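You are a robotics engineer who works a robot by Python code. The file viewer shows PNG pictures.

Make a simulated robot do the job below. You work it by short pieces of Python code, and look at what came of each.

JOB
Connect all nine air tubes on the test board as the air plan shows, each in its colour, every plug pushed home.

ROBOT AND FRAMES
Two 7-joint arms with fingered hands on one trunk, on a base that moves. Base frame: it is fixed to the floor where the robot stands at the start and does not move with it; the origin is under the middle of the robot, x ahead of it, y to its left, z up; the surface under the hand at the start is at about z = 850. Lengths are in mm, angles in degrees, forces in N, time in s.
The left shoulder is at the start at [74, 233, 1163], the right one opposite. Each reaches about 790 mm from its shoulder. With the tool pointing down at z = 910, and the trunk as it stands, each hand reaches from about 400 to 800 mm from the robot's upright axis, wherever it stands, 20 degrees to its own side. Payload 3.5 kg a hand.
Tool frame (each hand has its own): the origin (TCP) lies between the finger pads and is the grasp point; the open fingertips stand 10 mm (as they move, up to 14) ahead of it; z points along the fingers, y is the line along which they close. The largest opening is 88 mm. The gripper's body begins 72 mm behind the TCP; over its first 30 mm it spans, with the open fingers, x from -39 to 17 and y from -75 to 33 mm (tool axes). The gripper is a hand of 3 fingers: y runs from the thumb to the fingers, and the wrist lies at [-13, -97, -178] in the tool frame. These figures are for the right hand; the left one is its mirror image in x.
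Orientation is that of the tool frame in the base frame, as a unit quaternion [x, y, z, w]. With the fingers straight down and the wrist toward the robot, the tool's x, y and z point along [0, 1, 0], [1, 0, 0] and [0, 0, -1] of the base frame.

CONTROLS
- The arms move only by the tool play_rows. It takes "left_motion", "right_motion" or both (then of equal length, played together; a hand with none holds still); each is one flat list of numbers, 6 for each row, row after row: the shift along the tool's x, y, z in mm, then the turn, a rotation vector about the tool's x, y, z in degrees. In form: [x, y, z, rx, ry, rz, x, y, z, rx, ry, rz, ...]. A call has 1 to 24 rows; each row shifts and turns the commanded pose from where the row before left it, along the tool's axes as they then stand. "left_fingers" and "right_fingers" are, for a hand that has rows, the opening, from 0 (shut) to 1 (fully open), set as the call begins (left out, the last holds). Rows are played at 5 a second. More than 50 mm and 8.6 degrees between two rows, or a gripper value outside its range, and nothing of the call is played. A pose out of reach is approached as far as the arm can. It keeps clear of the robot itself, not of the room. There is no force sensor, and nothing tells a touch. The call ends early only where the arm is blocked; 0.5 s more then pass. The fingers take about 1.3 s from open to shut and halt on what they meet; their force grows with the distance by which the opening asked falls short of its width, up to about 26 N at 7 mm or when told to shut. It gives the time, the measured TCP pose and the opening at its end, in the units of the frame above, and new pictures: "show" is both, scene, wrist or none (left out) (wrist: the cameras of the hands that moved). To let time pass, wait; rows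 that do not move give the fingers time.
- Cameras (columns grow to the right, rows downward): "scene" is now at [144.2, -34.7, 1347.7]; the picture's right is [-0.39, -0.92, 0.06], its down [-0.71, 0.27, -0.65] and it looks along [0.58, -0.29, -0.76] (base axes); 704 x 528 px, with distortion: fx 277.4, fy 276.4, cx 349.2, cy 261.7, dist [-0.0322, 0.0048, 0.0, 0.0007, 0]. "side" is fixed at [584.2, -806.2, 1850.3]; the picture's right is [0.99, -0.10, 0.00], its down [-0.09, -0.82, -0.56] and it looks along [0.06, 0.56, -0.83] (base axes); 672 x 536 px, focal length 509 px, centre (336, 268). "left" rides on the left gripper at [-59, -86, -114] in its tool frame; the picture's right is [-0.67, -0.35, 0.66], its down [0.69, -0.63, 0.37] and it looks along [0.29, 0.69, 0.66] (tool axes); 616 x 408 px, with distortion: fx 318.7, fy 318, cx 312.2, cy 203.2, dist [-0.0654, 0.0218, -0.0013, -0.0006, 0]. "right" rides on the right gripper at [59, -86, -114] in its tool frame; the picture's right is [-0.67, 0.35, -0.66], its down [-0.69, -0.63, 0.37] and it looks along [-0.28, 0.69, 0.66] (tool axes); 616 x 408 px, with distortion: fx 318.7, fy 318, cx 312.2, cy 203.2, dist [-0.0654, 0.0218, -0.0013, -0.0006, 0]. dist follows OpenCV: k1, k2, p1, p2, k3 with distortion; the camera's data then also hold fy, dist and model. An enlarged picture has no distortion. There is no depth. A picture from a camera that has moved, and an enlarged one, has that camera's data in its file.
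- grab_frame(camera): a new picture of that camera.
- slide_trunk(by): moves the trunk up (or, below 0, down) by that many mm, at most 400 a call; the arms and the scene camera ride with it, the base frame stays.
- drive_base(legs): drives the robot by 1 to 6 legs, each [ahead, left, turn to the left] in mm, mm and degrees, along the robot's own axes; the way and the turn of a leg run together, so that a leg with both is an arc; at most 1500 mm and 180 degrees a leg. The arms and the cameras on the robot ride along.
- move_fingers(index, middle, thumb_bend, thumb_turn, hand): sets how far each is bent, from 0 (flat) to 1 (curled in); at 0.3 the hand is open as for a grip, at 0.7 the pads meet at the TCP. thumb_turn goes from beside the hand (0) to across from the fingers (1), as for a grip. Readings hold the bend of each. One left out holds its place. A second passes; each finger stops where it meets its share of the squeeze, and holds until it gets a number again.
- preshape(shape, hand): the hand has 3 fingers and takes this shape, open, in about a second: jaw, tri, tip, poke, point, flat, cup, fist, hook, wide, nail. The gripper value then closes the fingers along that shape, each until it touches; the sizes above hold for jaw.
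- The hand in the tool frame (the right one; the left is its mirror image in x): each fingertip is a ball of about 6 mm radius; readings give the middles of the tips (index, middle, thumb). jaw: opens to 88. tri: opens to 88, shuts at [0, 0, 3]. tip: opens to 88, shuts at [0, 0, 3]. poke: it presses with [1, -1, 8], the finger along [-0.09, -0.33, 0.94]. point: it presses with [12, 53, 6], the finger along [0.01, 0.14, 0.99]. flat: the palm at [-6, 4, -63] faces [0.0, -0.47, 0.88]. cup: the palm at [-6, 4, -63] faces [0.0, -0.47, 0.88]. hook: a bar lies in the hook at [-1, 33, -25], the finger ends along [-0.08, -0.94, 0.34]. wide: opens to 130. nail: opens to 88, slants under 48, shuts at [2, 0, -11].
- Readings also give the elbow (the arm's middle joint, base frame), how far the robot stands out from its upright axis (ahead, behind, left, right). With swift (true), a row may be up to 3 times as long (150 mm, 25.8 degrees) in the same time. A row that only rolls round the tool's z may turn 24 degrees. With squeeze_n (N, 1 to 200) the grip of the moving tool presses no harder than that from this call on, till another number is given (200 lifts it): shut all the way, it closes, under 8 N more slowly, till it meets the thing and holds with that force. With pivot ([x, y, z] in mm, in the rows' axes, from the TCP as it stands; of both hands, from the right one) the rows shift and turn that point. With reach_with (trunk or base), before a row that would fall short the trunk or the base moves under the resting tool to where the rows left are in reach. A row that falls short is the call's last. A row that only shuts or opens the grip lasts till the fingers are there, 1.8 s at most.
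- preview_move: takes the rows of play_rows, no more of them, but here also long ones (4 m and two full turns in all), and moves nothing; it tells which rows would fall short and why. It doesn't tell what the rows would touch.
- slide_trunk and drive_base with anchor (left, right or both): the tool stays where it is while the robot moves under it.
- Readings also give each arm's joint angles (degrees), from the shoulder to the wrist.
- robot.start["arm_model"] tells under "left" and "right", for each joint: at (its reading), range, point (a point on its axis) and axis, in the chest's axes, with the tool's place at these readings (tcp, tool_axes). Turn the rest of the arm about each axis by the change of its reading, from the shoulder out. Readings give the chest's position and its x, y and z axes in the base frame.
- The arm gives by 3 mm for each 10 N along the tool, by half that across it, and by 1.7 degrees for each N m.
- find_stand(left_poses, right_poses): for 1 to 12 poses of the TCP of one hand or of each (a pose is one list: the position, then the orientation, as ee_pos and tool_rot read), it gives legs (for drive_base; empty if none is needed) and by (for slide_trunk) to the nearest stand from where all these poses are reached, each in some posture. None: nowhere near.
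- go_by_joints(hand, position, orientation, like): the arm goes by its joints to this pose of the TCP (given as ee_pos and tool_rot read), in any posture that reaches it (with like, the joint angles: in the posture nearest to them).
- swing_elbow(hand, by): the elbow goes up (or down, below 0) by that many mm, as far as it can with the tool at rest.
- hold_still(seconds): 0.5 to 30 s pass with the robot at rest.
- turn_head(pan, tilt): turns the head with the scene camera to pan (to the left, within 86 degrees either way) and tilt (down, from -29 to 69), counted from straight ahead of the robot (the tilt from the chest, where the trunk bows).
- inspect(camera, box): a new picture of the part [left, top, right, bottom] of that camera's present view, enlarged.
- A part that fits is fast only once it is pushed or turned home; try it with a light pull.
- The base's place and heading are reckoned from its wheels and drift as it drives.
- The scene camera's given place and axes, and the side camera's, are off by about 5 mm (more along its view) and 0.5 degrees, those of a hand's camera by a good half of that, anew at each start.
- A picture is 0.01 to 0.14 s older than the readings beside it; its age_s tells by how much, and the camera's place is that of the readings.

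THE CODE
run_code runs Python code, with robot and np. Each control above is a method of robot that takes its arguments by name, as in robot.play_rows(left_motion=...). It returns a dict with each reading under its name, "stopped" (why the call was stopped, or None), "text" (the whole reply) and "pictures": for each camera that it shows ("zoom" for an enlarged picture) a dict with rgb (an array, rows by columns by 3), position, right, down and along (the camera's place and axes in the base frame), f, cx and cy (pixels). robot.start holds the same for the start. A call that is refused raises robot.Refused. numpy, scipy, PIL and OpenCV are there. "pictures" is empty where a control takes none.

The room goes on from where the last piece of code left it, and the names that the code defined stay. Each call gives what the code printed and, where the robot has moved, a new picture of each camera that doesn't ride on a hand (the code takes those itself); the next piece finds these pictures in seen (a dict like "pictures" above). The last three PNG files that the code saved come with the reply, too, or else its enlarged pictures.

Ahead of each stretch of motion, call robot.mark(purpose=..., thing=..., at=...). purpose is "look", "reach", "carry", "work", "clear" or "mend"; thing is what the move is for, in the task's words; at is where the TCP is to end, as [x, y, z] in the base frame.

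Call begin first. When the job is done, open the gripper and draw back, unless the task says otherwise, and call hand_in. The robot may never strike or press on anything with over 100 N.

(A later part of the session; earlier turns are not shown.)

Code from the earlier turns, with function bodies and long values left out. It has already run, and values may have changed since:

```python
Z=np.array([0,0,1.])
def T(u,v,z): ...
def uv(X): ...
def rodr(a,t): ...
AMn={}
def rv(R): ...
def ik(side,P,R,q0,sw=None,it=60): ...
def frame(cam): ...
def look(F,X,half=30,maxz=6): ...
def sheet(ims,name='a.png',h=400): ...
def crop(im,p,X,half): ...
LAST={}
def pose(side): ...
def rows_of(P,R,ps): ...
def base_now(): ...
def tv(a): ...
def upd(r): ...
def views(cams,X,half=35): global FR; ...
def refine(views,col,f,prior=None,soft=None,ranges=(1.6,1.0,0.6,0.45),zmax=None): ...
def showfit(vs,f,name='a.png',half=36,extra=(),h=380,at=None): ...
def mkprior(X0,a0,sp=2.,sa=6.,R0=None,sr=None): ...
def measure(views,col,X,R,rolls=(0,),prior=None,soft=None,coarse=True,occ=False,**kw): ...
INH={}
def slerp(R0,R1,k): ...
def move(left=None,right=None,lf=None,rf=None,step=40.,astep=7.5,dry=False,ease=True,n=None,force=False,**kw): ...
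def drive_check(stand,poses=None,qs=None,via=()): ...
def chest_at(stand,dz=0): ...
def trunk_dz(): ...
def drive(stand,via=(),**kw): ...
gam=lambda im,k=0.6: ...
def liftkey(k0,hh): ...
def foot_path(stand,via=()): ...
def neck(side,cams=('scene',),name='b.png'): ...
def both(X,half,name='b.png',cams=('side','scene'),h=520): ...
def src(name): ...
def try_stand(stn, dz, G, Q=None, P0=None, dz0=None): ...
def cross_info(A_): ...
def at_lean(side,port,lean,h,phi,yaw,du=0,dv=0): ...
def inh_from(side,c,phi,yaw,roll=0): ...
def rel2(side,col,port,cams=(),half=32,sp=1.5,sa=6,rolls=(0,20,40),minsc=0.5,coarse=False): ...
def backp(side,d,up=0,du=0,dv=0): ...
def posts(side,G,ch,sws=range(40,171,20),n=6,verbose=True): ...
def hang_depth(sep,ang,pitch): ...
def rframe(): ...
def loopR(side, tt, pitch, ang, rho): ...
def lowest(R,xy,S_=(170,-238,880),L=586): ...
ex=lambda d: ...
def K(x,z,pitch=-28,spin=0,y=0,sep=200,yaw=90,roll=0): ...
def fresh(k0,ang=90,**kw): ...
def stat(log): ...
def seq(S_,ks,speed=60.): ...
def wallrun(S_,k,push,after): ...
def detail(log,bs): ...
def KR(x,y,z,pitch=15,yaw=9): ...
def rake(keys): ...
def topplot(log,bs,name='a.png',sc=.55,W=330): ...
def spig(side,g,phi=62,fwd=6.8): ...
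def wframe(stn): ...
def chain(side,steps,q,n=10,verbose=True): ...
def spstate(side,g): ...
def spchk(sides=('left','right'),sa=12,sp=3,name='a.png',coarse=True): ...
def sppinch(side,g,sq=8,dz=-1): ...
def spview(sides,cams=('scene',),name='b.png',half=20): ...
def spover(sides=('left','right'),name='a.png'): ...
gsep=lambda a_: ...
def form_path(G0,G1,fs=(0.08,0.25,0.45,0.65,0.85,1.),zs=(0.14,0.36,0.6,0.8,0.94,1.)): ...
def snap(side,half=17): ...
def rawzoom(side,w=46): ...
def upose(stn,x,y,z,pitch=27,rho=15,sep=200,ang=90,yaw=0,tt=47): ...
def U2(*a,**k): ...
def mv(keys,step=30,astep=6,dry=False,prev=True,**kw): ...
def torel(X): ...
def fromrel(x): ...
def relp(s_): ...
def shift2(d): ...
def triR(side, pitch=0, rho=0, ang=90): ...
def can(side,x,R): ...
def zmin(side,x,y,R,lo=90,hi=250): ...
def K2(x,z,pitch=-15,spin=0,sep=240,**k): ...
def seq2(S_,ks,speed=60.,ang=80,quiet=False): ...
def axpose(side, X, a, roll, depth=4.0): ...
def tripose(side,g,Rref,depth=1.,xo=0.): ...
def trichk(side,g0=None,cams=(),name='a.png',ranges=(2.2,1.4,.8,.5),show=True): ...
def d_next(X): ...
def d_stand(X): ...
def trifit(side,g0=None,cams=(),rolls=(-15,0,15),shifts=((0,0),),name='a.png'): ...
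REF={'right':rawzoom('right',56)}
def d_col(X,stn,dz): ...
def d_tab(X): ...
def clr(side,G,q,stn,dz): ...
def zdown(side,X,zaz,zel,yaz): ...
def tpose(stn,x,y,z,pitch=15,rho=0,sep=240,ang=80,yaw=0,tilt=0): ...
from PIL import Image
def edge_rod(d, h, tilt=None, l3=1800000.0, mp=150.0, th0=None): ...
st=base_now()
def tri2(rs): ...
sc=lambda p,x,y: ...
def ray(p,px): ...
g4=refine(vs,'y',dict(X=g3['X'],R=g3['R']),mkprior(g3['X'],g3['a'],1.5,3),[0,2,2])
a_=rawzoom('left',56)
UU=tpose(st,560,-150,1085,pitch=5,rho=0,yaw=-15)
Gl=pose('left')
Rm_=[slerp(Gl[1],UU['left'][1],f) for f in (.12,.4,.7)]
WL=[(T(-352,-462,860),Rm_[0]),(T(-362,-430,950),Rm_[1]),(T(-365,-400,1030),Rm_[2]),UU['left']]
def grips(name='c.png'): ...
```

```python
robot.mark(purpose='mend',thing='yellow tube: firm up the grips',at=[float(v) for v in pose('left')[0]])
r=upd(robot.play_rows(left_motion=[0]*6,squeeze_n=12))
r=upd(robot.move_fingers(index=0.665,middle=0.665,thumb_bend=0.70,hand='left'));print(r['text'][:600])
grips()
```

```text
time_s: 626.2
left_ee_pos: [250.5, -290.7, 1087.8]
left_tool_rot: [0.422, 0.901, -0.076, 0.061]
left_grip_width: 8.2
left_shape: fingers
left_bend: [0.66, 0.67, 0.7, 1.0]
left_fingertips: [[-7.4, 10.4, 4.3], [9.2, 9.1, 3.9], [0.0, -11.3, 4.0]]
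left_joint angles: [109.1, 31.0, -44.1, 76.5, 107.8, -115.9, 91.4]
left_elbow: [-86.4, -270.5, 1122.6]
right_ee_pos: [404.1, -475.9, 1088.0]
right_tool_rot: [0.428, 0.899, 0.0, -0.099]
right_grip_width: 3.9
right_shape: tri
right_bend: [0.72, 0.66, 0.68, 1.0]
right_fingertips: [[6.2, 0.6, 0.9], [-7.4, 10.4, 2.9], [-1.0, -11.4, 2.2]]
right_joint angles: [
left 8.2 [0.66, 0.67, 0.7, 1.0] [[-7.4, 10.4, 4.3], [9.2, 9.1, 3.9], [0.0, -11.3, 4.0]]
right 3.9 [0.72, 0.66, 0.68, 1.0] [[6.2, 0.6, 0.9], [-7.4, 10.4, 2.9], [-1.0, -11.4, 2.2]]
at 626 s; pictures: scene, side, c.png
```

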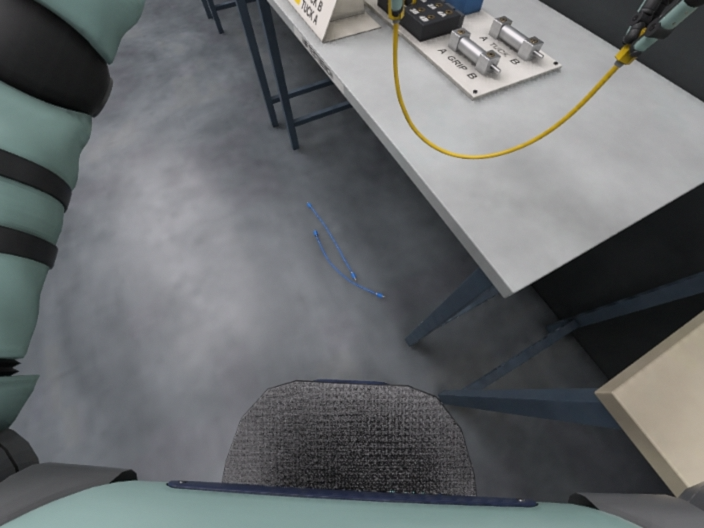

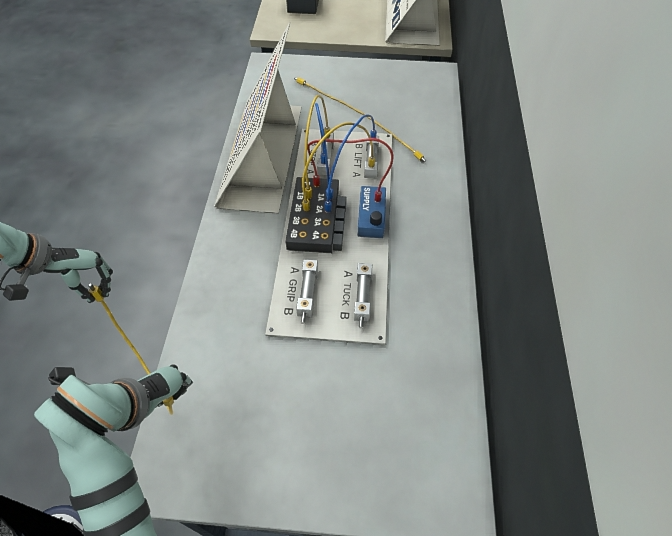

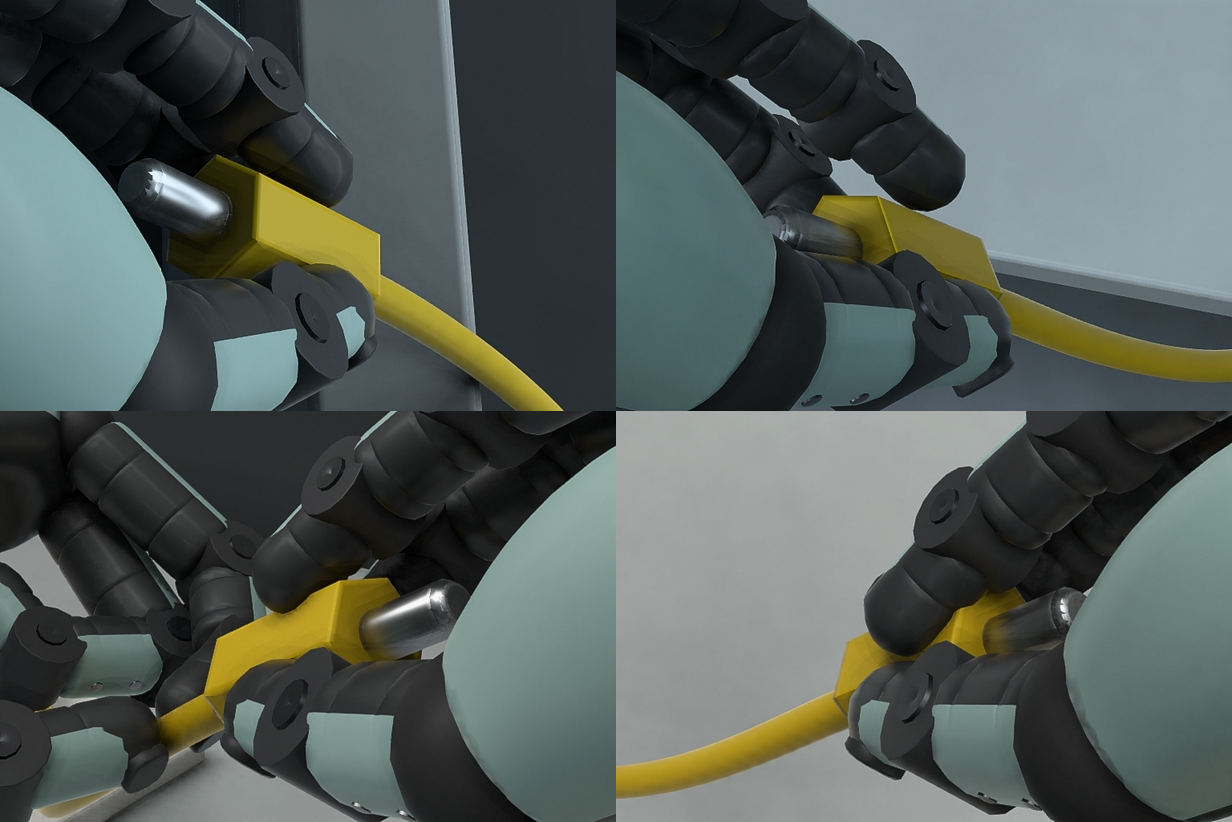

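```python
REF['left']=rawzoom('left',56);REF['right']=rawzoom('right',56)
r=upd(robot.move_fingers(index=0.70,hand='right'))
grips()
def tiltfit(side,name='a.png'):
    P,R=pose(side);sg=1 if side=='left' else -1;c0=np.array([sg*4.5,-1,0.5 if side=='left' else 5.5]);best=None;vs=views([side],P+R@c0,28)
    Rb=np.array([[1,0,0],[0,-1,0],[0,0,-1.]]);c_,Rh_=INH.get(side,(c0,Rb))
    for r_ in (-20,0,20):
        for ty in (-8,0,8):
            R0=R@rodr(np.array([0,1.,0]),np.radians(ty))@Rb@rodr(Z,np.radians(r_));g=refine(vs,'y',dict(X=P+R@c0,R=R0),mkprior(P+R@c0,R0[:,2],1.5,10),[0],ranges=(2.2,1.4,.8,.5))
            if g.get('score',0)>(best or {}).get('score',0): best=g
    g=best;print(side,(R.T@(g['X']-P)).round(1),(R.T@g['a']).round(2),g['inl'],g['n']);showfit([dict(p,rgb=gam(p['rgb'],.7)) for p in vs],g,name,h=400,half=30)
tiltfit('left','a.png');tiltfit('right','b.png')
```

```text
left 8.2 [0.66, 0.67, 0.7, 1.0] [[-7.4, 10.4, 4.3], [9.2, 9.1, 3.9], [0.0, -11.3, 4.0]]
right 0.0 [0.71, 0.64, 0.67, 1.0] [[6.3, 2.1, 2.3], [-8.0, 12.1, 3.9], [-0.4, -9.0, 1.5]]
left [ 3.4 -0.9  1.2] [ 0.03 -0.09 -1.  ] 0.8571428571428571 14
right [-4.8 -1.   5.3] [-0.15  0.11 -0.98] 0.9 10
at 627 s; pictures: scene, side, c.png, a.png, b.png
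```

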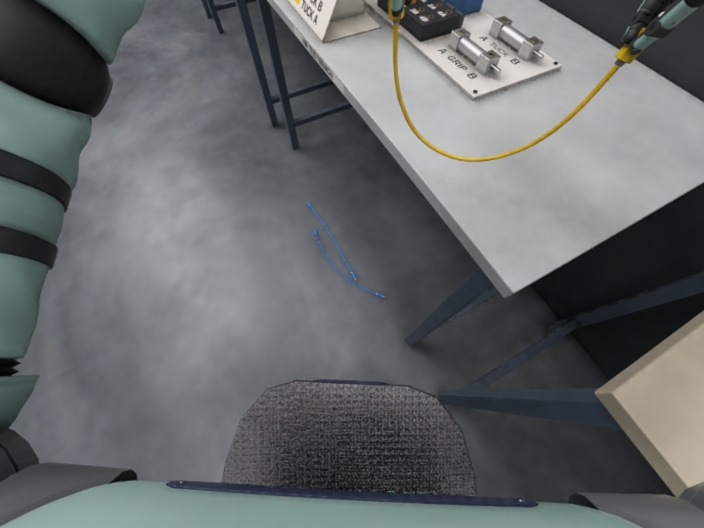

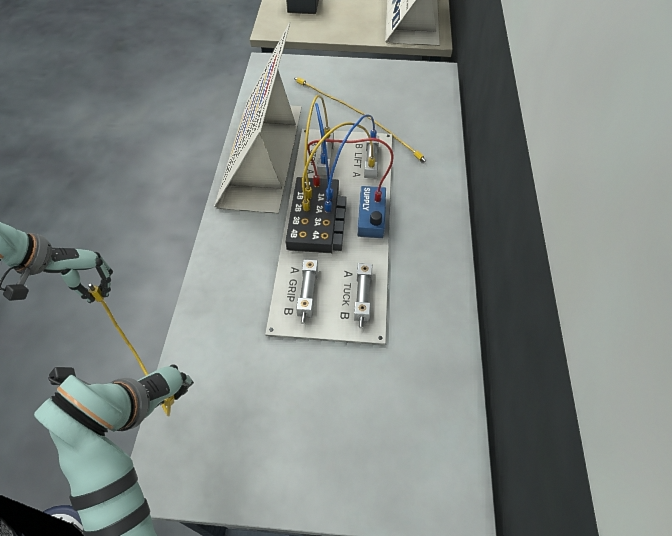

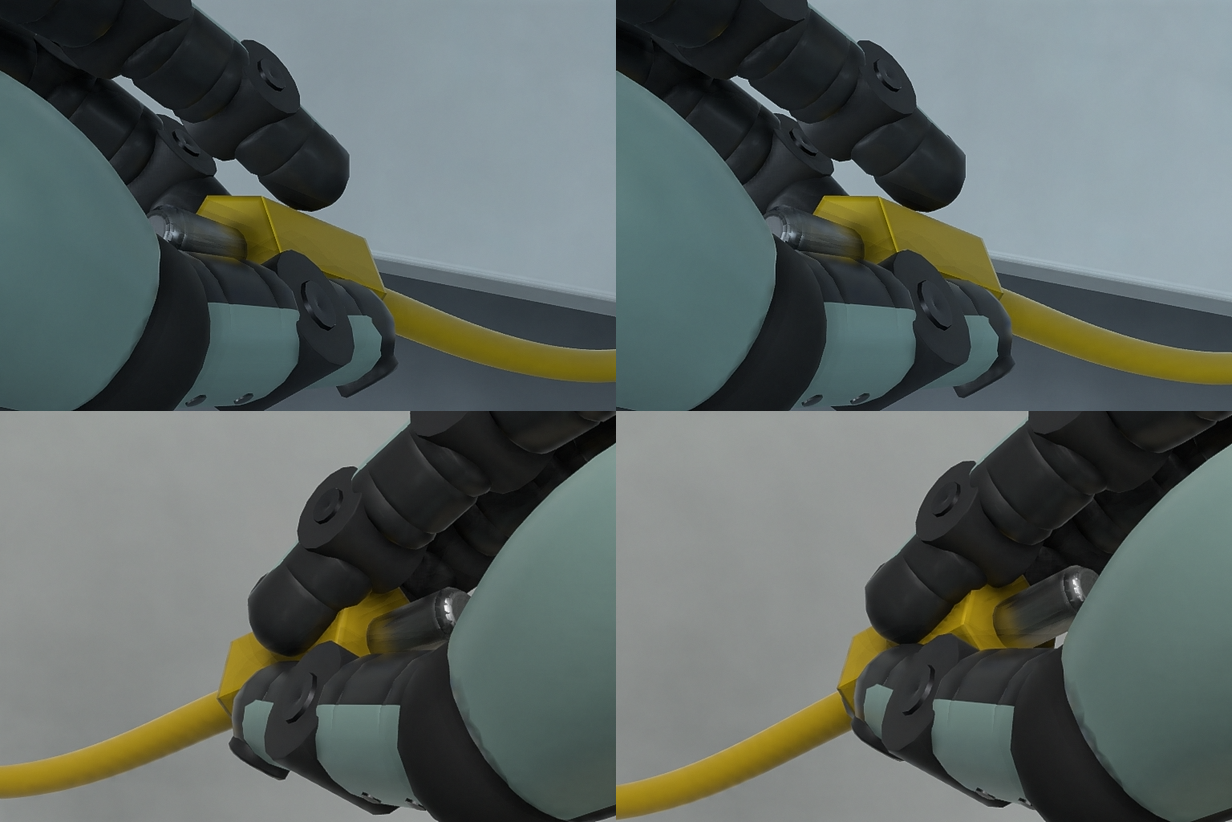

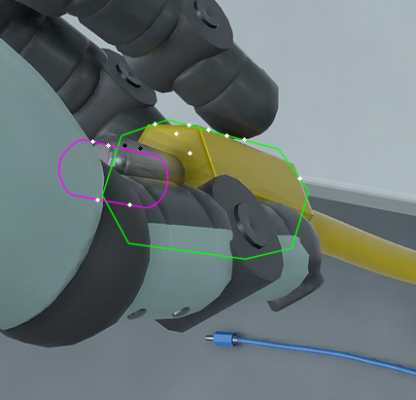

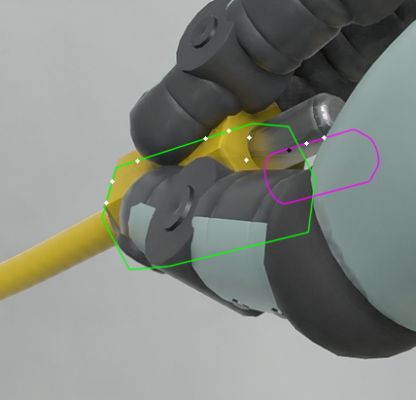

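```python
robot.mark(purpose='look',thing='yellow tube: the two grips',at=[float(v) for v in pose('left')[0]])
r=upd(robot.turn_head(pan=-8,tilt=22))
ims=[]
for s_ in ('left','right'):
    P,R=pose(s_)
    for c in ('scene','side'):
        p=look(frame(c),P,30)
        if p is not None: ims.append(crop(gam(p['rgb'],.7),p,P,36))
sheet(ims,'a.png',400)
```

```text
at 629 s; pictures: scene, side, a.png
```

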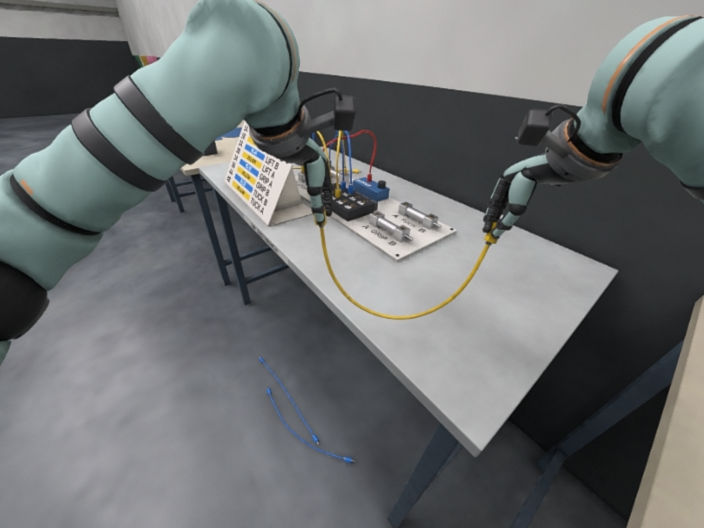

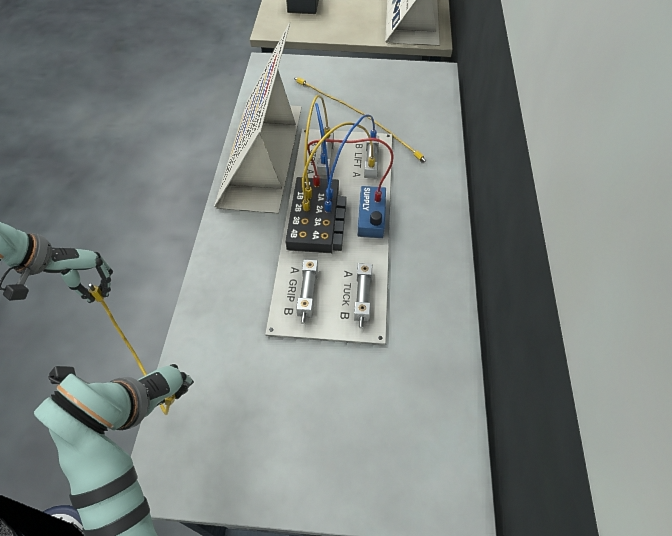

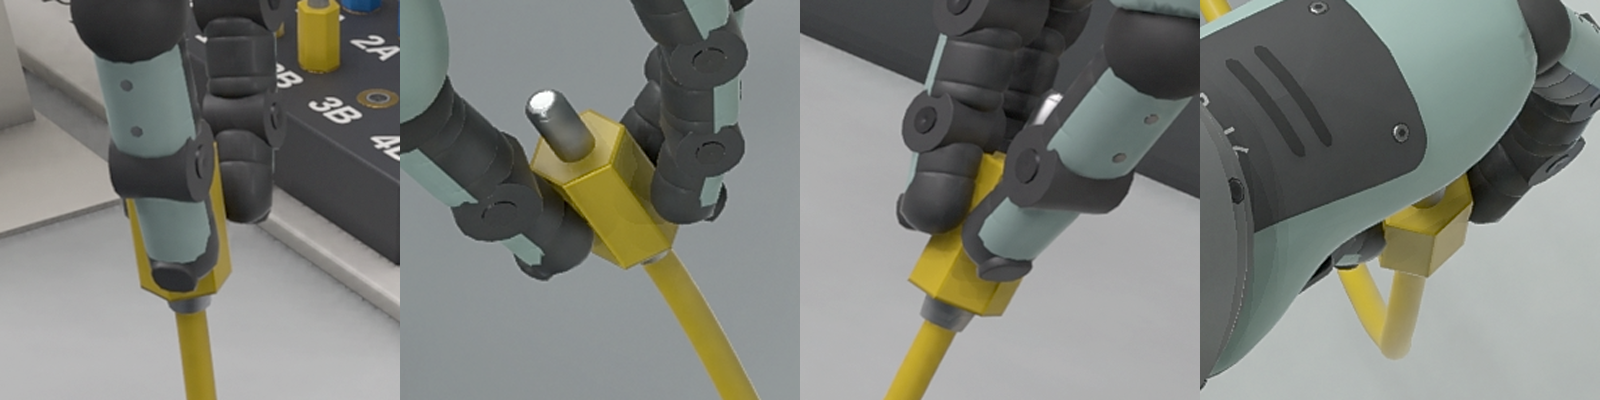

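```python
def gfit(side,cams=('scene','side'),name='a.png',c0=None,a0=None,wide=True):
    P,R=pose(side);sg=1 if side=='left' else -1;c0=np.array([sg*4.5,-1,2. if side=='left' else 5.5]) if c0 is None else np.array(c0,float);best=None;vs=views([side]+list(cams),P+R@c0,28)
    Rb=np.array([[1,0,0],[0,-1,0],[0,0,-1.]]);soft=[0]+[2.5]*(len(vs)-1)
    for r_ in (-20,0,20):
        for ty,tx in ((0,0),(-10,0),(10,0),(0,10),(0,-10)):
            R0=R@rodr(np.array([0,1.,0]),np.radians(ty))@rodr(np.array([1.,0,0]),np.radians(tx))@Rb@rodr(Z,np.radians(r_));pr=mkprior(P+R@c0,R0[:,2],2.,10)
            g=measure(vs,'y',P+R@c0,R0,prior=pr,soft=soft,occ=True) if wide else refine(vs,'y',dict(X=P+R@c0,R=R0),pr,soft,ranges=(2.2,1.4,.8,.5))
            if g.get('score',0)>(best or {}).get('score',0): best=g
    g=best;Rh=R.T@g['R'];print(side,(R.T@(g['X']-P)).round(1),(R.T@g['a']).round(2),'flat normal at %.0f from y'%(np.degrees(np.arctan2(Rh[1,1],Rh[0,1]))%60-30),round(g['inl'],2),g['n'],g['off'].round(1).tolist());showfit([dict(p,rgb=gam(p['rgb'],.7)) for p in vs],g,name,h=400,half=30);return g
import time;t0=time.time();gl=gfit('left',name='a.png');gr=gfit('right',name='b.png');print(time.time()-t0)
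```

```text
left [ 3.4 -1.   3.1] [-0.07 -0.09 -0.99] flat normal at -20 from y 0.65 68 [[0.0, 0.0], [-1.3, -1.2], [2.0, -3.0]]
right [-3.2  0.4  6.6] [-0.06  0.14 -0.99] flat normal at 19 from y 0.71 58 [[0.0, 0.0], [-1.5, -0.5], [0.8, -2.1]]
103.00466823577881
at 629 s; pictures: a.png, b.png
```

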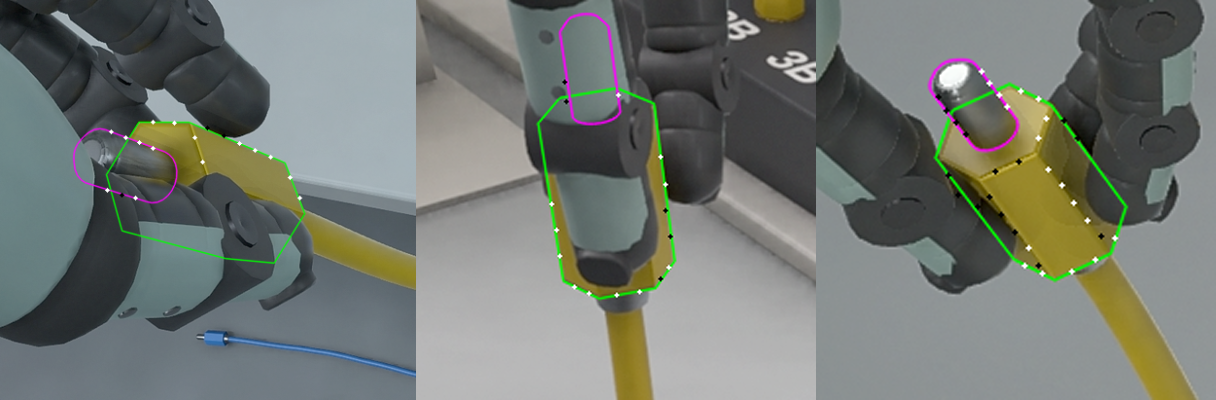

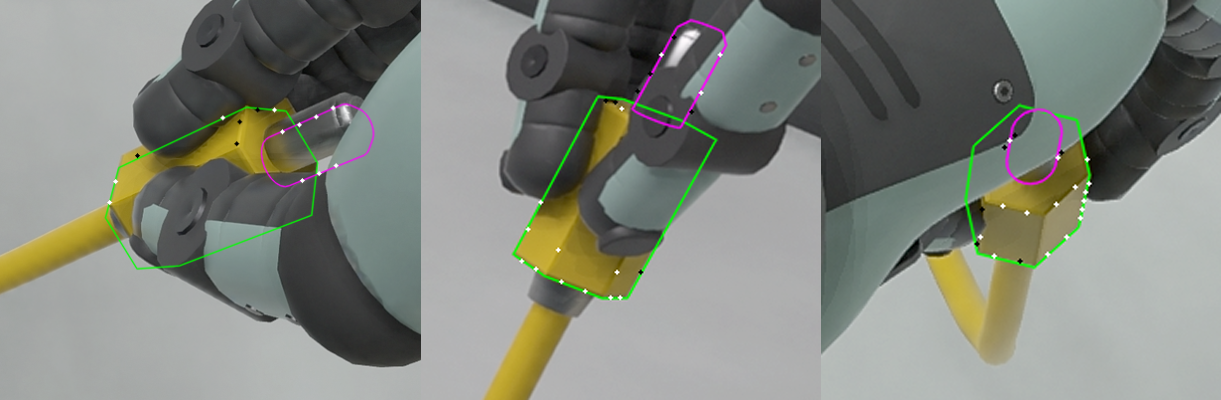

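```python
import types
def uses(code,n): return n in code.co_names or any(uses(c,n) for c in code.co_consts if isinstance(c,types.CodeType))
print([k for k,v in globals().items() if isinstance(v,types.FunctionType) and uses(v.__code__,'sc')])
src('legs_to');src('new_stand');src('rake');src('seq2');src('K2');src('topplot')
for stn in [(-960,40,0),(-1000,55,0)]:
    drive_check(stn);print(foot_path(stn))
drive_check((-980,55,0),via=[(-900,-700,35)]);print(foot_path((-980,55,0),via=[(-900,-700,35)]))
```

```text
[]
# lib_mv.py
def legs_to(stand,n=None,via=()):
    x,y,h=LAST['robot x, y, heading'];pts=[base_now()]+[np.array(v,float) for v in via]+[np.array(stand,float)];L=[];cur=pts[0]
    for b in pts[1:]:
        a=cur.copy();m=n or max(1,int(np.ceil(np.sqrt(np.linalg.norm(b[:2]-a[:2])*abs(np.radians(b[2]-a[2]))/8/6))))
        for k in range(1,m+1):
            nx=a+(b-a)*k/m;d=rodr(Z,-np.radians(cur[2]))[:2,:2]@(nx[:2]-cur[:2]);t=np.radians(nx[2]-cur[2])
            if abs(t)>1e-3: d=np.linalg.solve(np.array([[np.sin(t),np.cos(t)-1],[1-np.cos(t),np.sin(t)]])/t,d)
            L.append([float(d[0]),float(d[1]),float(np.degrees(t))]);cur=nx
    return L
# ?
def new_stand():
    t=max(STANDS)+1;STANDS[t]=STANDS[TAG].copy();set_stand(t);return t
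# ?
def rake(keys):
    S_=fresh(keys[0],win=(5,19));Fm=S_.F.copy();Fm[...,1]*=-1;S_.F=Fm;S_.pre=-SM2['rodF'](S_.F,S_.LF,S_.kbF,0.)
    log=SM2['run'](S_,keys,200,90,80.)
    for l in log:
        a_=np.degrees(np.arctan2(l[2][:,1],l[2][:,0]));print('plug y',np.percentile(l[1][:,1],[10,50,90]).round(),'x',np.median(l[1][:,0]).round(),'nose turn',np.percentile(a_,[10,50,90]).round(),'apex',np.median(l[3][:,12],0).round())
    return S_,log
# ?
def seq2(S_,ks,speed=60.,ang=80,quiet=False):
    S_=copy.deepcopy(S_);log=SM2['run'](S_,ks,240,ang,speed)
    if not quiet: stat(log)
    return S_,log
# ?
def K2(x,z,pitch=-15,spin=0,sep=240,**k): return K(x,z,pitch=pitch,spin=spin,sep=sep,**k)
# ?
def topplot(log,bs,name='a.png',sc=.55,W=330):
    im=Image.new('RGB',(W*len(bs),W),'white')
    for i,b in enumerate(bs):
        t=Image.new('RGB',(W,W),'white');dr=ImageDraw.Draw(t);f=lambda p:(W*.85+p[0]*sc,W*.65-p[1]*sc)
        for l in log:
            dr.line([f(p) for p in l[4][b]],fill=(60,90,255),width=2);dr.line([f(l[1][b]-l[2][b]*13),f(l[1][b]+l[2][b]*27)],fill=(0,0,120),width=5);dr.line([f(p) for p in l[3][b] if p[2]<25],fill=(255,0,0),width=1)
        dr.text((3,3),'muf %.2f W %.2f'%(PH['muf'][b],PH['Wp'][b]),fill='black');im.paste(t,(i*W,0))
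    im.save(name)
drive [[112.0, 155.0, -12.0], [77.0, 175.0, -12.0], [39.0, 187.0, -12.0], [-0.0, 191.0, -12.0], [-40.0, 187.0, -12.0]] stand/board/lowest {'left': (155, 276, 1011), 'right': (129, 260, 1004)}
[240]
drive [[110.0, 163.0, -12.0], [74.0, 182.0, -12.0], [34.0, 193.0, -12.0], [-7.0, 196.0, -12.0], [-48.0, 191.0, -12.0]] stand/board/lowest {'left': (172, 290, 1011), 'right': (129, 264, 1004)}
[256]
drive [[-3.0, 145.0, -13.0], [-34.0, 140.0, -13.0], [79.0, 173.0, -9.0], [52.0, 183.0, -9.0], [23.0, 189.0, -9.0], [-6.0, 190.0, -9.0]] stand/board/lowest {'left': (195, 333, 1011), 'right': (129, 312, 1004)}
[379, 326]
at 629 s; pictures: none, as the robot has not moved
```

```python
REF['left']=rawzoom('left',56);REF['right']=rawzoom('right',56)
stn=(-990,45,0)
robot.mark(purpose='mend',thing='fallen blue tube: bring the yellow loop to it',at=[float(v) for v in T(-400,11,1088)])
drive(stn);grips()
```

```text
t 635.9 base [-990.8    54.48   -0.36] L [-407.15   15.4  1088.3 ] R [-473.27 -215.58 1087.6 ]
left 8.2 [0.66, 0.67, 0.7, 1.0] [[-7.4, 10.4, 4.3], [10.3, 8.9, 3.2], [0.0, -11.3, 4.0]]
right 0.0 [0.7, 0.63, 0.66, 1.0] [[8.4, 3.1, 2.9], [-7.3, 13.2, 4.5], [-0.4, -9.0, 1.5]]
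at 636 s; pictures: scene, side, c.png
```

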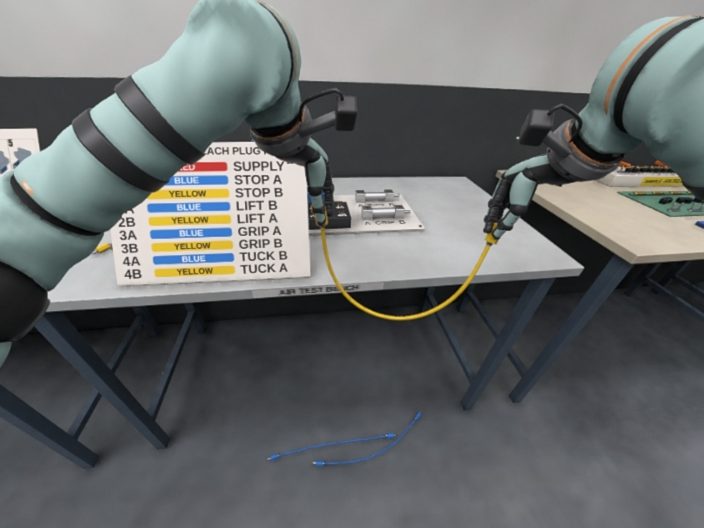

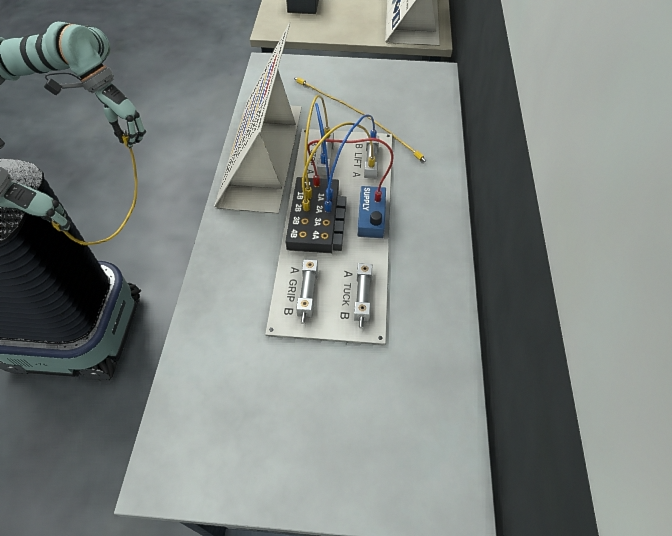

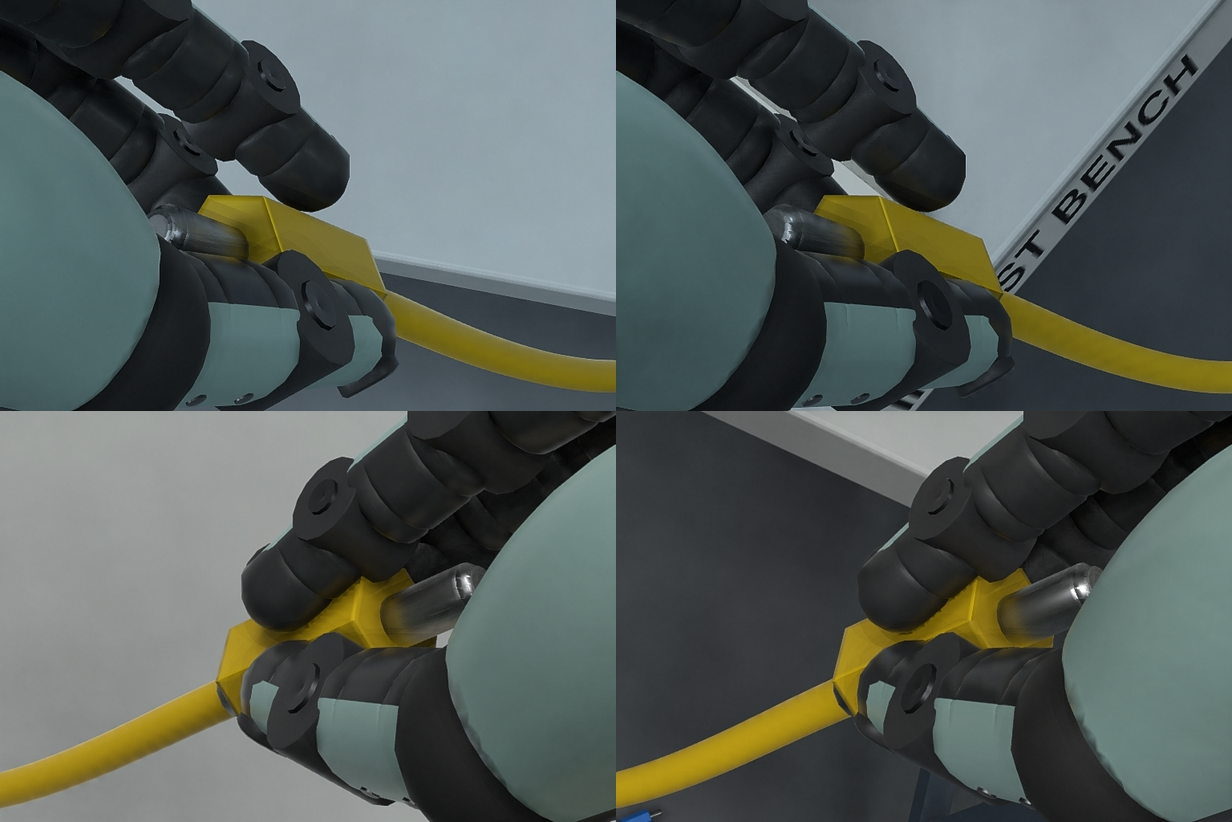

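```python
st=base_now();dz=trunk_dz()
K1=tpose(st,500,-40,900,pitch=0,yaw=-4);K2_=tpose(st,440,0,620,pitch=-3);K3=tpose(st,440,0,470,pitch=-3);K4=tpose(st,405,0,240,pitch=-15);K5=tpose(st,400,0,170,pitch=-20)
for s_ in ('left','right'):
    q=LAST[s_+'_joint angles']
    for G0,d0,G1,d1 in ((pose(s_),dz,K1[s_],dz),(K1[s_],dz,K2_[s_],dz),(K2_[s_],dz,K3[s_],-221),(K3[s_],-221,K4[s_],-221),(K4[s_],-221,K5[s_],-221)):
        q=chain(s_,[(G0,st,d0,None),(G1,st,d1,None)],q);print('      clr',clr(s_,G1,q,st,d1))
mv([K1,K2_],dry=True,step=35)
```

```text
left [75, 52, -47, 123, 86, -107, 111] lim 21 err 0.0 dq 6 stand 186 sw 78
      clr (273, 162, 186)
  left [38, 47, -64, 116, 24, -76, 108] lim 17 err 0.0 dq 7 stand 182 sw 73
      clr (95, 260, 295)
  left [38, 50, -60, 124, 21, -82, 110] lim 20 err 0.0 dq 1 stand 303 sw 72
      clr (96, 354, 390)
  left [30, 26, -72, 66, -46, -51, 144] lim 23 err 0.0 dq 9 stand 410 sw 71
      clr (32, 481, 512)
  left [34, 1, -65, 12, -91, -51, 172] lim 0 err 43.5 dq 17 stand 509 sw 63
      clr (-7, 478, 509)
  right [64, 63, -37, 131, 88, -110, 114] lim 13 err 0.0 dq 4 stand 250 sw 75
      clr (273, 178, 250)
  right [33, 45, -58, 115, 23, -76, 102] lim 12 err 0.0 dq 7 stand 241 sw 67
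      clr (93, 261, 319)
  right [34, 47, -55, 124, 21, -82, 104] lim 20 err 0.0 dq 1 stand 326 sw 66
      clr (95, 355, 410)
  right [27, 24, -66, 65, -51, -47, 140] lim 24 err 0.0 dq 9 stand 429 sw 64
      clr (31, 492, 571)
  right [31, 7, -62, 25, -89, -49, 172] lim 0 err 86.1 dq 14 stand 546 sw 61
      clr (14, 486, 557)
17 rows; preview: every row is in reach
left fingertips at the last pose, as now bent (base frame): [[105.0, 262.0, 620.0], [106.0, 279.0, 618.0], [84.0, 271.0, 618.0]]
right fingertips at the last pose, as now bent (base frame): [[74.0, 38.0, 621.0], [83.0, 23.0, 617.0], [61.0, 31.0, 620.0]]
at 636 s; pictures: scene, side
```

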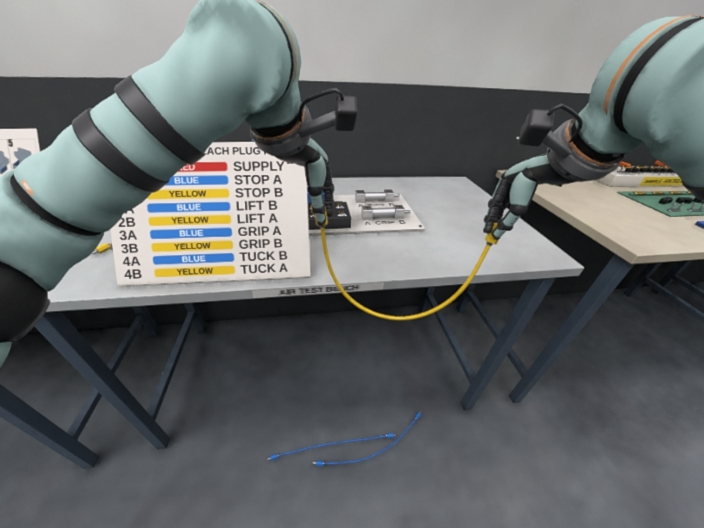

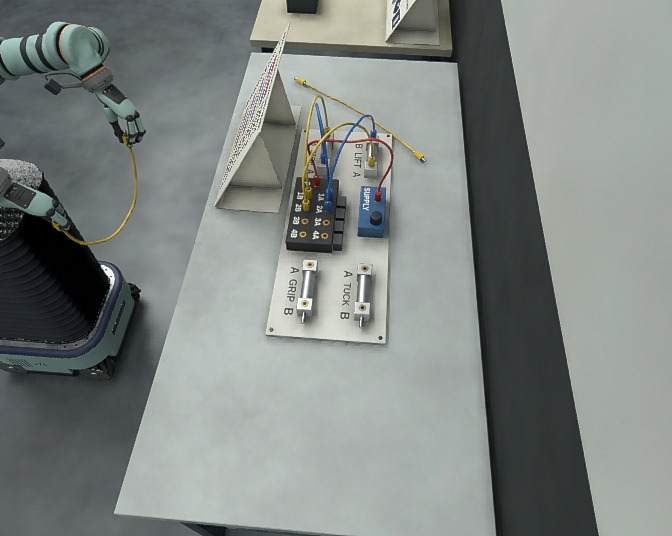

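```python
def lowz(x,pitch,rho,sep=240,side='left',sws=(20,40,60,80,100),dz=-221,stn=(0,0,0),ang=80):
    pc,Rc=chest_at(stn,dz);lim=AMn[side]['lim'];best=None
    for sw in sws:
        q=np.array([38,50,-60,124,21,-82,110.]);q=ik(side,Rc.T@(tpose(stn,440,0,470,pitch,rho,sep,ang)[side][0]-pc),Rc.T@tpose(stn,440,0,470,pitch,rho,sep,ang)[side][1],q,sw,60)[0]
        for z in list(range(420,240,-40))+list(range(240,90,-5)):
            G=tpose(stn,x,0,z,pitch,rho,sep,ang)[side];q2,e=ik(side,Rc.T@(G[0]-pc),Rc.T@G[1],q,sw,25)
            if e>1.5 or q2[3]<18 or np.minimum(q2-lim[:,0],lim[:,1]-q2).min()<3 or clr(side,G,q2,stn,dz)[0]<5: break
            q=q2
            if best is None or z<best[0]: best=(z,sw,q.round().astype(int).tolist())
    return best
for pitch in (-25,-10,5,20):
    for rho in (-40,0,30,60,90):
        print(pitch,rho,[(x,(lowz(x,pitch,rho) or [None])[:2]) for x in (360,400,440,480)])
```

```text
-25 -40 [(360, [None]), (400, [None]), (440, (300, 40)), (480, (230, 40))]
-25 0 [(360, [None]), (400, (215, 60)), (440, (220, 40)), (480, (230, 40))]
-25 30 [(360, [None]), (400, (210, 80)), (440, (220, 80)), (480, (235, 80))]
-25 60 [(360, (180, 20)), (400, (190, 20)), (440, (205, 20)), (480, (220, 20))]
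-25 90 [(360, (175, 20)), (400, (185, 20)), (440, (205, 20)), (480, (225, 20))]
-10 -40 [(360, [None]), (400, (175, 60)), (440, (180, 60)), (480, (195, 40))]
-10 0 [(360, [None]), (400, (170, 40)), (440, (180, 40)), (480, (190, 40))]
-10 30 [(360, (175, 20)), (400, (170, 40)), (440, (185, 20)), (480, (200, 20))]
-10 60 [(360, (170, 20)), (400, (180, 20)), (440, (200, 20)), (480, (215, 60))]
-10 90 [(360, (180, 20)), (400, (195, 20)), (440, (215, 20)), (480, (240, 20))]
5 -40 [(360, (150, 60)), (400, (160, 60)), (440, (175, 40)), (480, (195, 20))]
5 0 [(360, (140, 40)), (400, (150, 20)), (440, (165, 20)), (480, (185, 20))]
5 30 [(360, (150, 20)), (400, (165, 20)), (440, (180, 20)), (480, (200, 20))]
5 60 [(360, (170, 20)), (400, (185, 20)), (440, (205, 20)), (480, (230, 20))]
5 90 [(360, (195, 40)), (400, (220, 20)), (440, (240, 20)), (480, (300, 20))]
20 -40 [(360, (155, 40)), (400, (170, 40)), (440, (190, 20)), (480, (215, 20))]
20 0 [(360, (140, 20)), (400, (155, 20)), (440, (175, 20)), (480, (195, 60))]
20 30 [(360, (155, 20)), (400, (170, 20)), (440, (195, 20)), (480, (215, 20))]
20 60 [(360, (190, 20)), (400, (210, 20)), (440, (230, 20)), (480, (260, 20))]
20 90 [(360, (230, 20)), (400, (260, 20)), (440, (300, 20)), (480, (340, 20))]
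at 636 s; pictures: none, as the robot has not moved
```

```python
K1=tpose(st,510,-40,900,pitch=0,yaw=-4);K2_=tpose(st,450,0,600,pitch=3)
robot.mark(purpose='mend',thing='fallen blue tube: lower the yellow loop to the floor',at=[float(v) for v in fromrel([400,120,250])])
mv([K1,K2_],step=35)
print(LAST['trunk travel left (down, up)'])
r=upd(robot.slide_trunk(by=LAST['trunk travel left (down, up)'][0]));print(r['text'][:200])
r=upd(robot.turn_head(pan=0,tilt=48))
print(trunk_dz(),LAST['trunk travel left (down, up)'],torel(np.array(LAST['chest position'])),LAST['chest axes'],relp('left'),relp('right'),LAST['left_joint angles'],LAST['right_joint angles']);grips()
```

```text
17 rows; preview: every row is in reach
left fingertips at the last pose, as now bent (base frame): [[115.0, 261.0, 599.0], [115.0, 278.0, 597.0], [94.0, 270.0, 599.0]]
right fingertips at the last pose, as now bent (base frame): [[84.0, 37.0, 601.0], [92.0, 22.0, 596.0], [71.0, 31.0, 601.0]]
left t 640.3 pinch [446.5 119.6 611. ] miss [-1.2 -0.4 -1.3] 0.3 deg grip 8.2 q [ 41  46 -63 110  30 -74 104]
right t 640.3 pinch [ 447.1 -120.2  613.5] miss [-0.6 -0.   1.1] 0.2 deg grip 0.0 q [ 36  44 -57 110  31 -74  98]
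[-143.0, 312.0]
time_s: 642.6
left_ee_pos: [104.9, 268.9, 461.6]
left_tool_rot: [0.74, 0.667, -0.084, 0.041]
left_grip_width: 8.2
left_shape: fingers
left_bend: [0.66, 0.67, 0.7, 1.0]
left_fingertips: [[-7.4, 10.4, 4
-224.0 [0.0, 455.0] [124.57   3.16 883.3 ] [[0.8511, -0.0931, -0.5166], [0.1087, 0.9941, 0.0], [0.5136, -0.0562, 0.8562]] [446.7 119.5 469.8] [ 446.2 -119.5  469.9] [20.4, 23.8, -26.0, 128.8, 25.7, -91.0, 71.3] [19.6, 22.9, -24.0, 129.0, 26.6, -90.7, 68.5]
left 8.2 [0.66, 0.67, 0.7, 1.0] [[-7.4, 10.4, 4.3], [10.3, 8.9, 3.2], [0.0, -12.8, 4.1]]
right 0.0 [0.7, 0.63, 0.66, 1.0] [[8.4, 3.1, 2.9], [-7.3, 13.2, 4.5], [-0.4, -9.0, 1.5]]
at 644 s; pictures: scene, side, c.png
```

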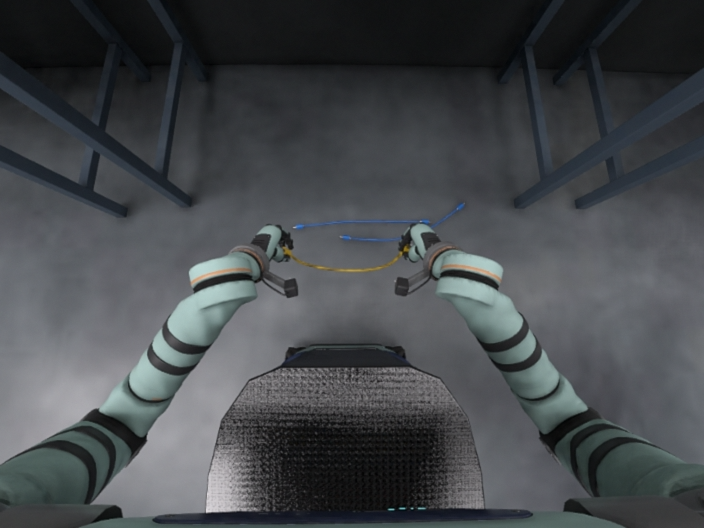

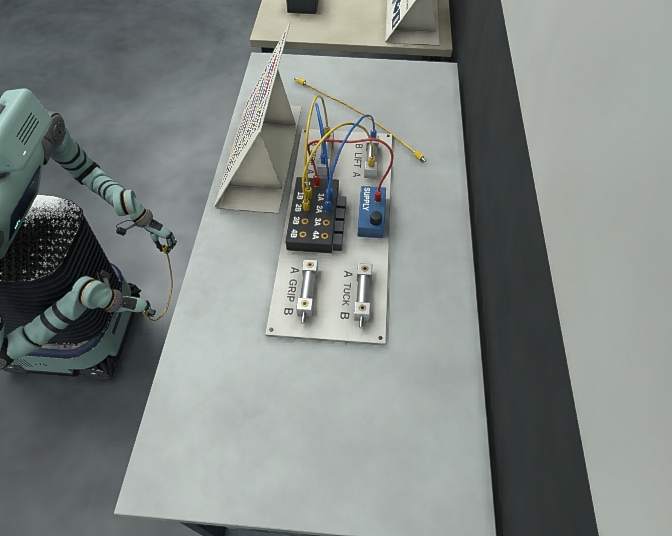

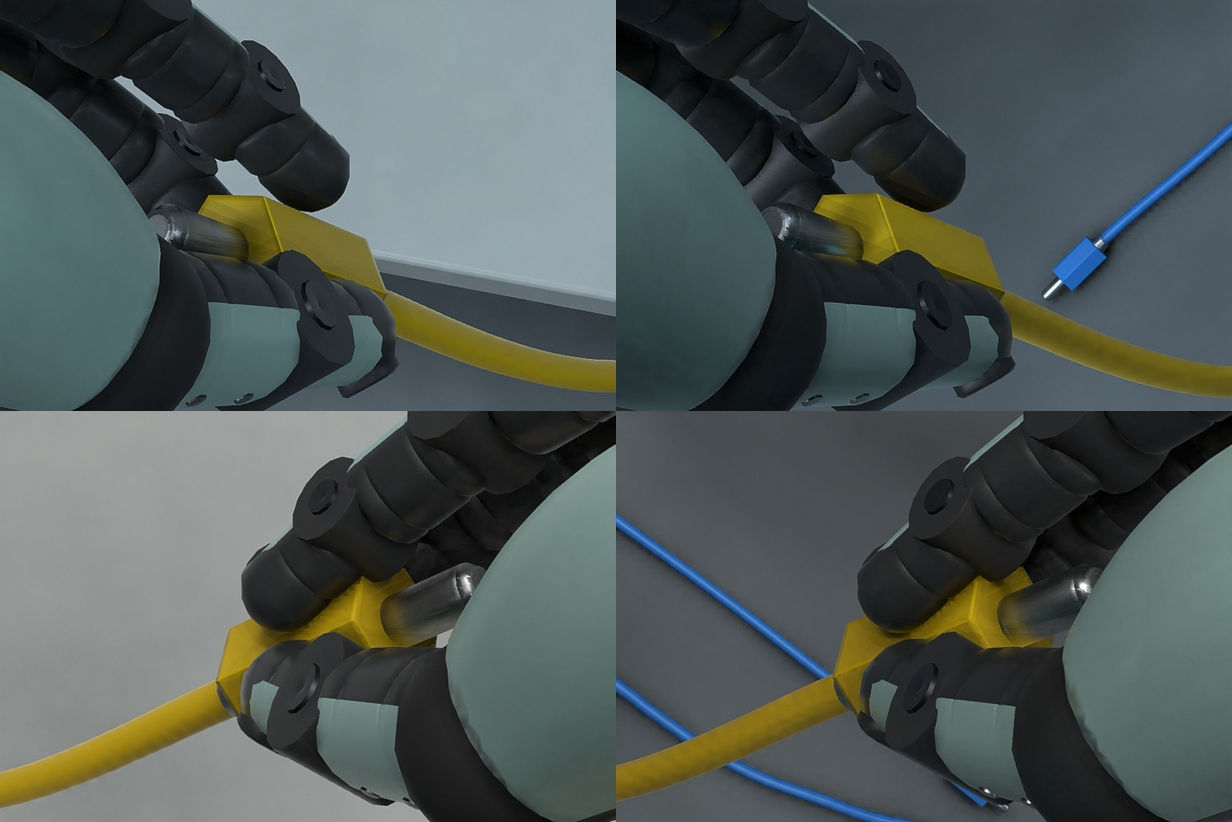

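```python
if 'chest_at0' not in globals(): chest_at0=chest_at
def chest_at(stand,dz=0):
    if dz>=-80: return chest_at0(stand,dz)
    f=min(1,(-80-dz)/144);o_,Rb_=wframe(stand);p0,R0=chest_at0(stand,-80);b=np.radians(13.3+(31.1-13.3)*f)
    return p0*(1-f)+f*(o_+Rb_@[124.6,0,883.3]),Rb_@rodr(np.array([0,1.,0]),b)
st=base_now()
def okp(keys):
    RW={s_:rows_of(*pose(s_),[G[s_] for G in keys]) for s_ in ('left','right')}
    t=robot.preview_move(left_motion=RW['left'],right_motion=RW['right'])['text'];return t.startswith('every row'),t
def zlow(x,pitch,rho,sep=240,lo=80,hi=260,**k):
    f=lambda z:okp([tpose(st,max(x,400),0,300,pitch,rho,sep,**k),tpose(st,x,0,z,pitch,rho,sep,**k)])[0]
    if not f(hi): return None
    while hi-lo>6:
        m=(lo+hi)/2
        if f(m): hi=m
        else: lo=m
    return round(hi)
t0=time.time()
for pitch in (-20,0,15):
    for rho in (-30,20,60,90):
        print(pitch,rho,[(x,zlow(x,pitch,rho)) for x in (360,420,480)])
print(time.time()-t0,LAST['time_s'])
```

```text
-20 -30 [(360, None), (420, 164), (480, 170)]
-20 20 [(360, 176), (420, 153), (480, 170)]
-20 60 [(360, 187), (420, 153), (480, 170)]
-20 90 [(360, 131), (420, 148), (480, 176)]
0 -30 [(360, 108), (420, 125), (480, 142)]
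0 20 [(360, 114), (420, 125), (480, 148)]
0 60 [(360, 131), (420, 148), (480, 176)]
0 90 [(360, 142), (420, 170), (480, 204)]
15 -30 [(360, 102), (420, 125), (480, 148)]
15 20 [(360, 108), (420, 125), (480, 153)]
15 60 [(360, 136), (420, 164), (480, 192)]
15 90 [(360, 170), (420, 198), (480, 243)]
242.91939854621887 644.1
at 644 s; pictures: scene, side
```

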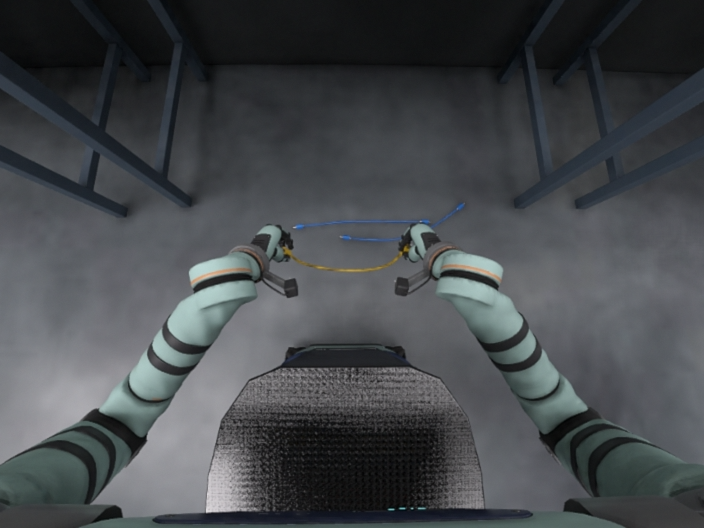

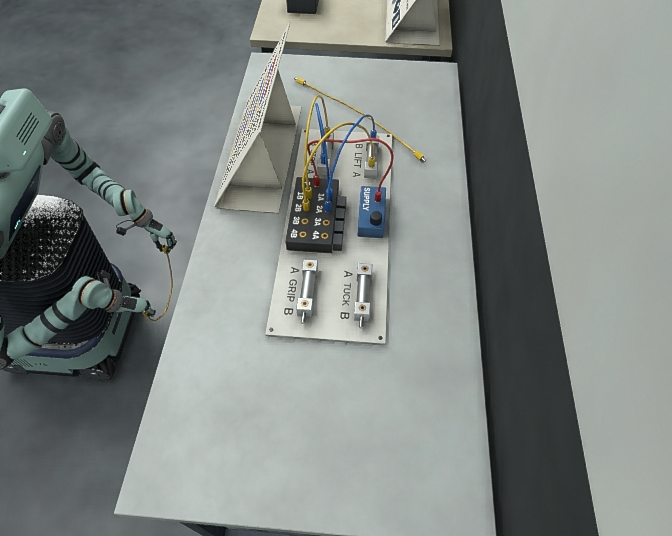

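```python
Fs={c:frame(c) for c in ('scene','side','left','right')}
Image.fromarray(np.hstack([gam(Fs['left']['rgb'],.7),gam(Fs['right']['rgb'],.7)])).save('a.png')
print(torel(Fs['scene']['position']),LAST['stands out'])
p=look(Fs['scene'],fromrel([600,0,0]),230);Image.fromarray(gam(p['rgb'],.7)).save('b.png')
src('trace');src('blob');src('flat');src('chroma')
```

```text
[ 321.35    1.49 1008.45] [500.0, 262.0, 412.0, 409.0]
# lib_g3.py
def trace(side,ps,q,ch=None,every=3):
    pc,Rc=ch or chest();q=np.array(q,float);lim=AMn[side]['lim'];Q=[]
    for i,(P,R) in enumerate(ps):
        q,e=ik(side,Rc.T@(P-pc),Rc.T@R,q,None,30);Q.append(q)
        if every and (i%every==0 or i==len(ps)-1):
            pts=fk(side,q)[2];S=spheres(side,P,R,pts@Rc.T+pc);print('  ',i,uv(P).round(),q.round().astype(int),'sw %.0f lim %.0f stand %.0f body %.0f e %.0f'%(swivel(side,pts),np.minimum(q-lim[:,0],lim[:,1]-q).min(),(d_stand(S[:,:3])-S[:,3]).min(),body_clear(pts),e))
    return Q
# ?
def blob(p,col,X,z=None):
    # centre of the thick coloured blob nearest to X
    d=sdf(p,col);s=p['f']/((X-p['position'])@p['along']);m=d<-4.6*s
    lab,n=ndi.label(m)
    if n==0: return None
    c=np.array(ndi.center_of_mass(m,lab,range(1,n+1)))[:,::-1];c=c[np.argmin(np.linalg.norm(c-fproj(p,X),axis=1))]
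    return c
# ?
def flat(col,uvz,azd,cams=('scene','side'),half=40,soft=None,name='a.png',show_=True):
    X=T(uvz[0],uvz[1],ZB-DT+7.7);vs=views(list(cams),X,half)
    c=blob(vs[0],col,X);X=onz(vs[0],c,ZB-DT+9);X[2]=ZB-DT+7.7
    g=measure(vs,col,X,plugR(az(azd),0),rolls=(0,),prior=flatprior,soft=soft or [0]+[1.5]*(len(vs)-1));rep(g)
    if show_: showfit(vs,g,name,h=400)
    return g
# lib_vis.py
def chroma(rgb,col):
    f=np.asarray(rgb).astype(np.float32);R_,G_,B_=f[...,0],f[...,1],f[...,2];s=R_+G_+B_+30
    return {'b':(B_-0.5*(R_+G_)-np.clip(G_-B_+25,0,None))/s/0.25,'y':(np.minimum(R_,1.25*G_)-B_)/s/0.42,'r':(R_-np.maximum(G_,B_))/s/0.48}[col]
at 644 s; pictures: a.png, b.png
```

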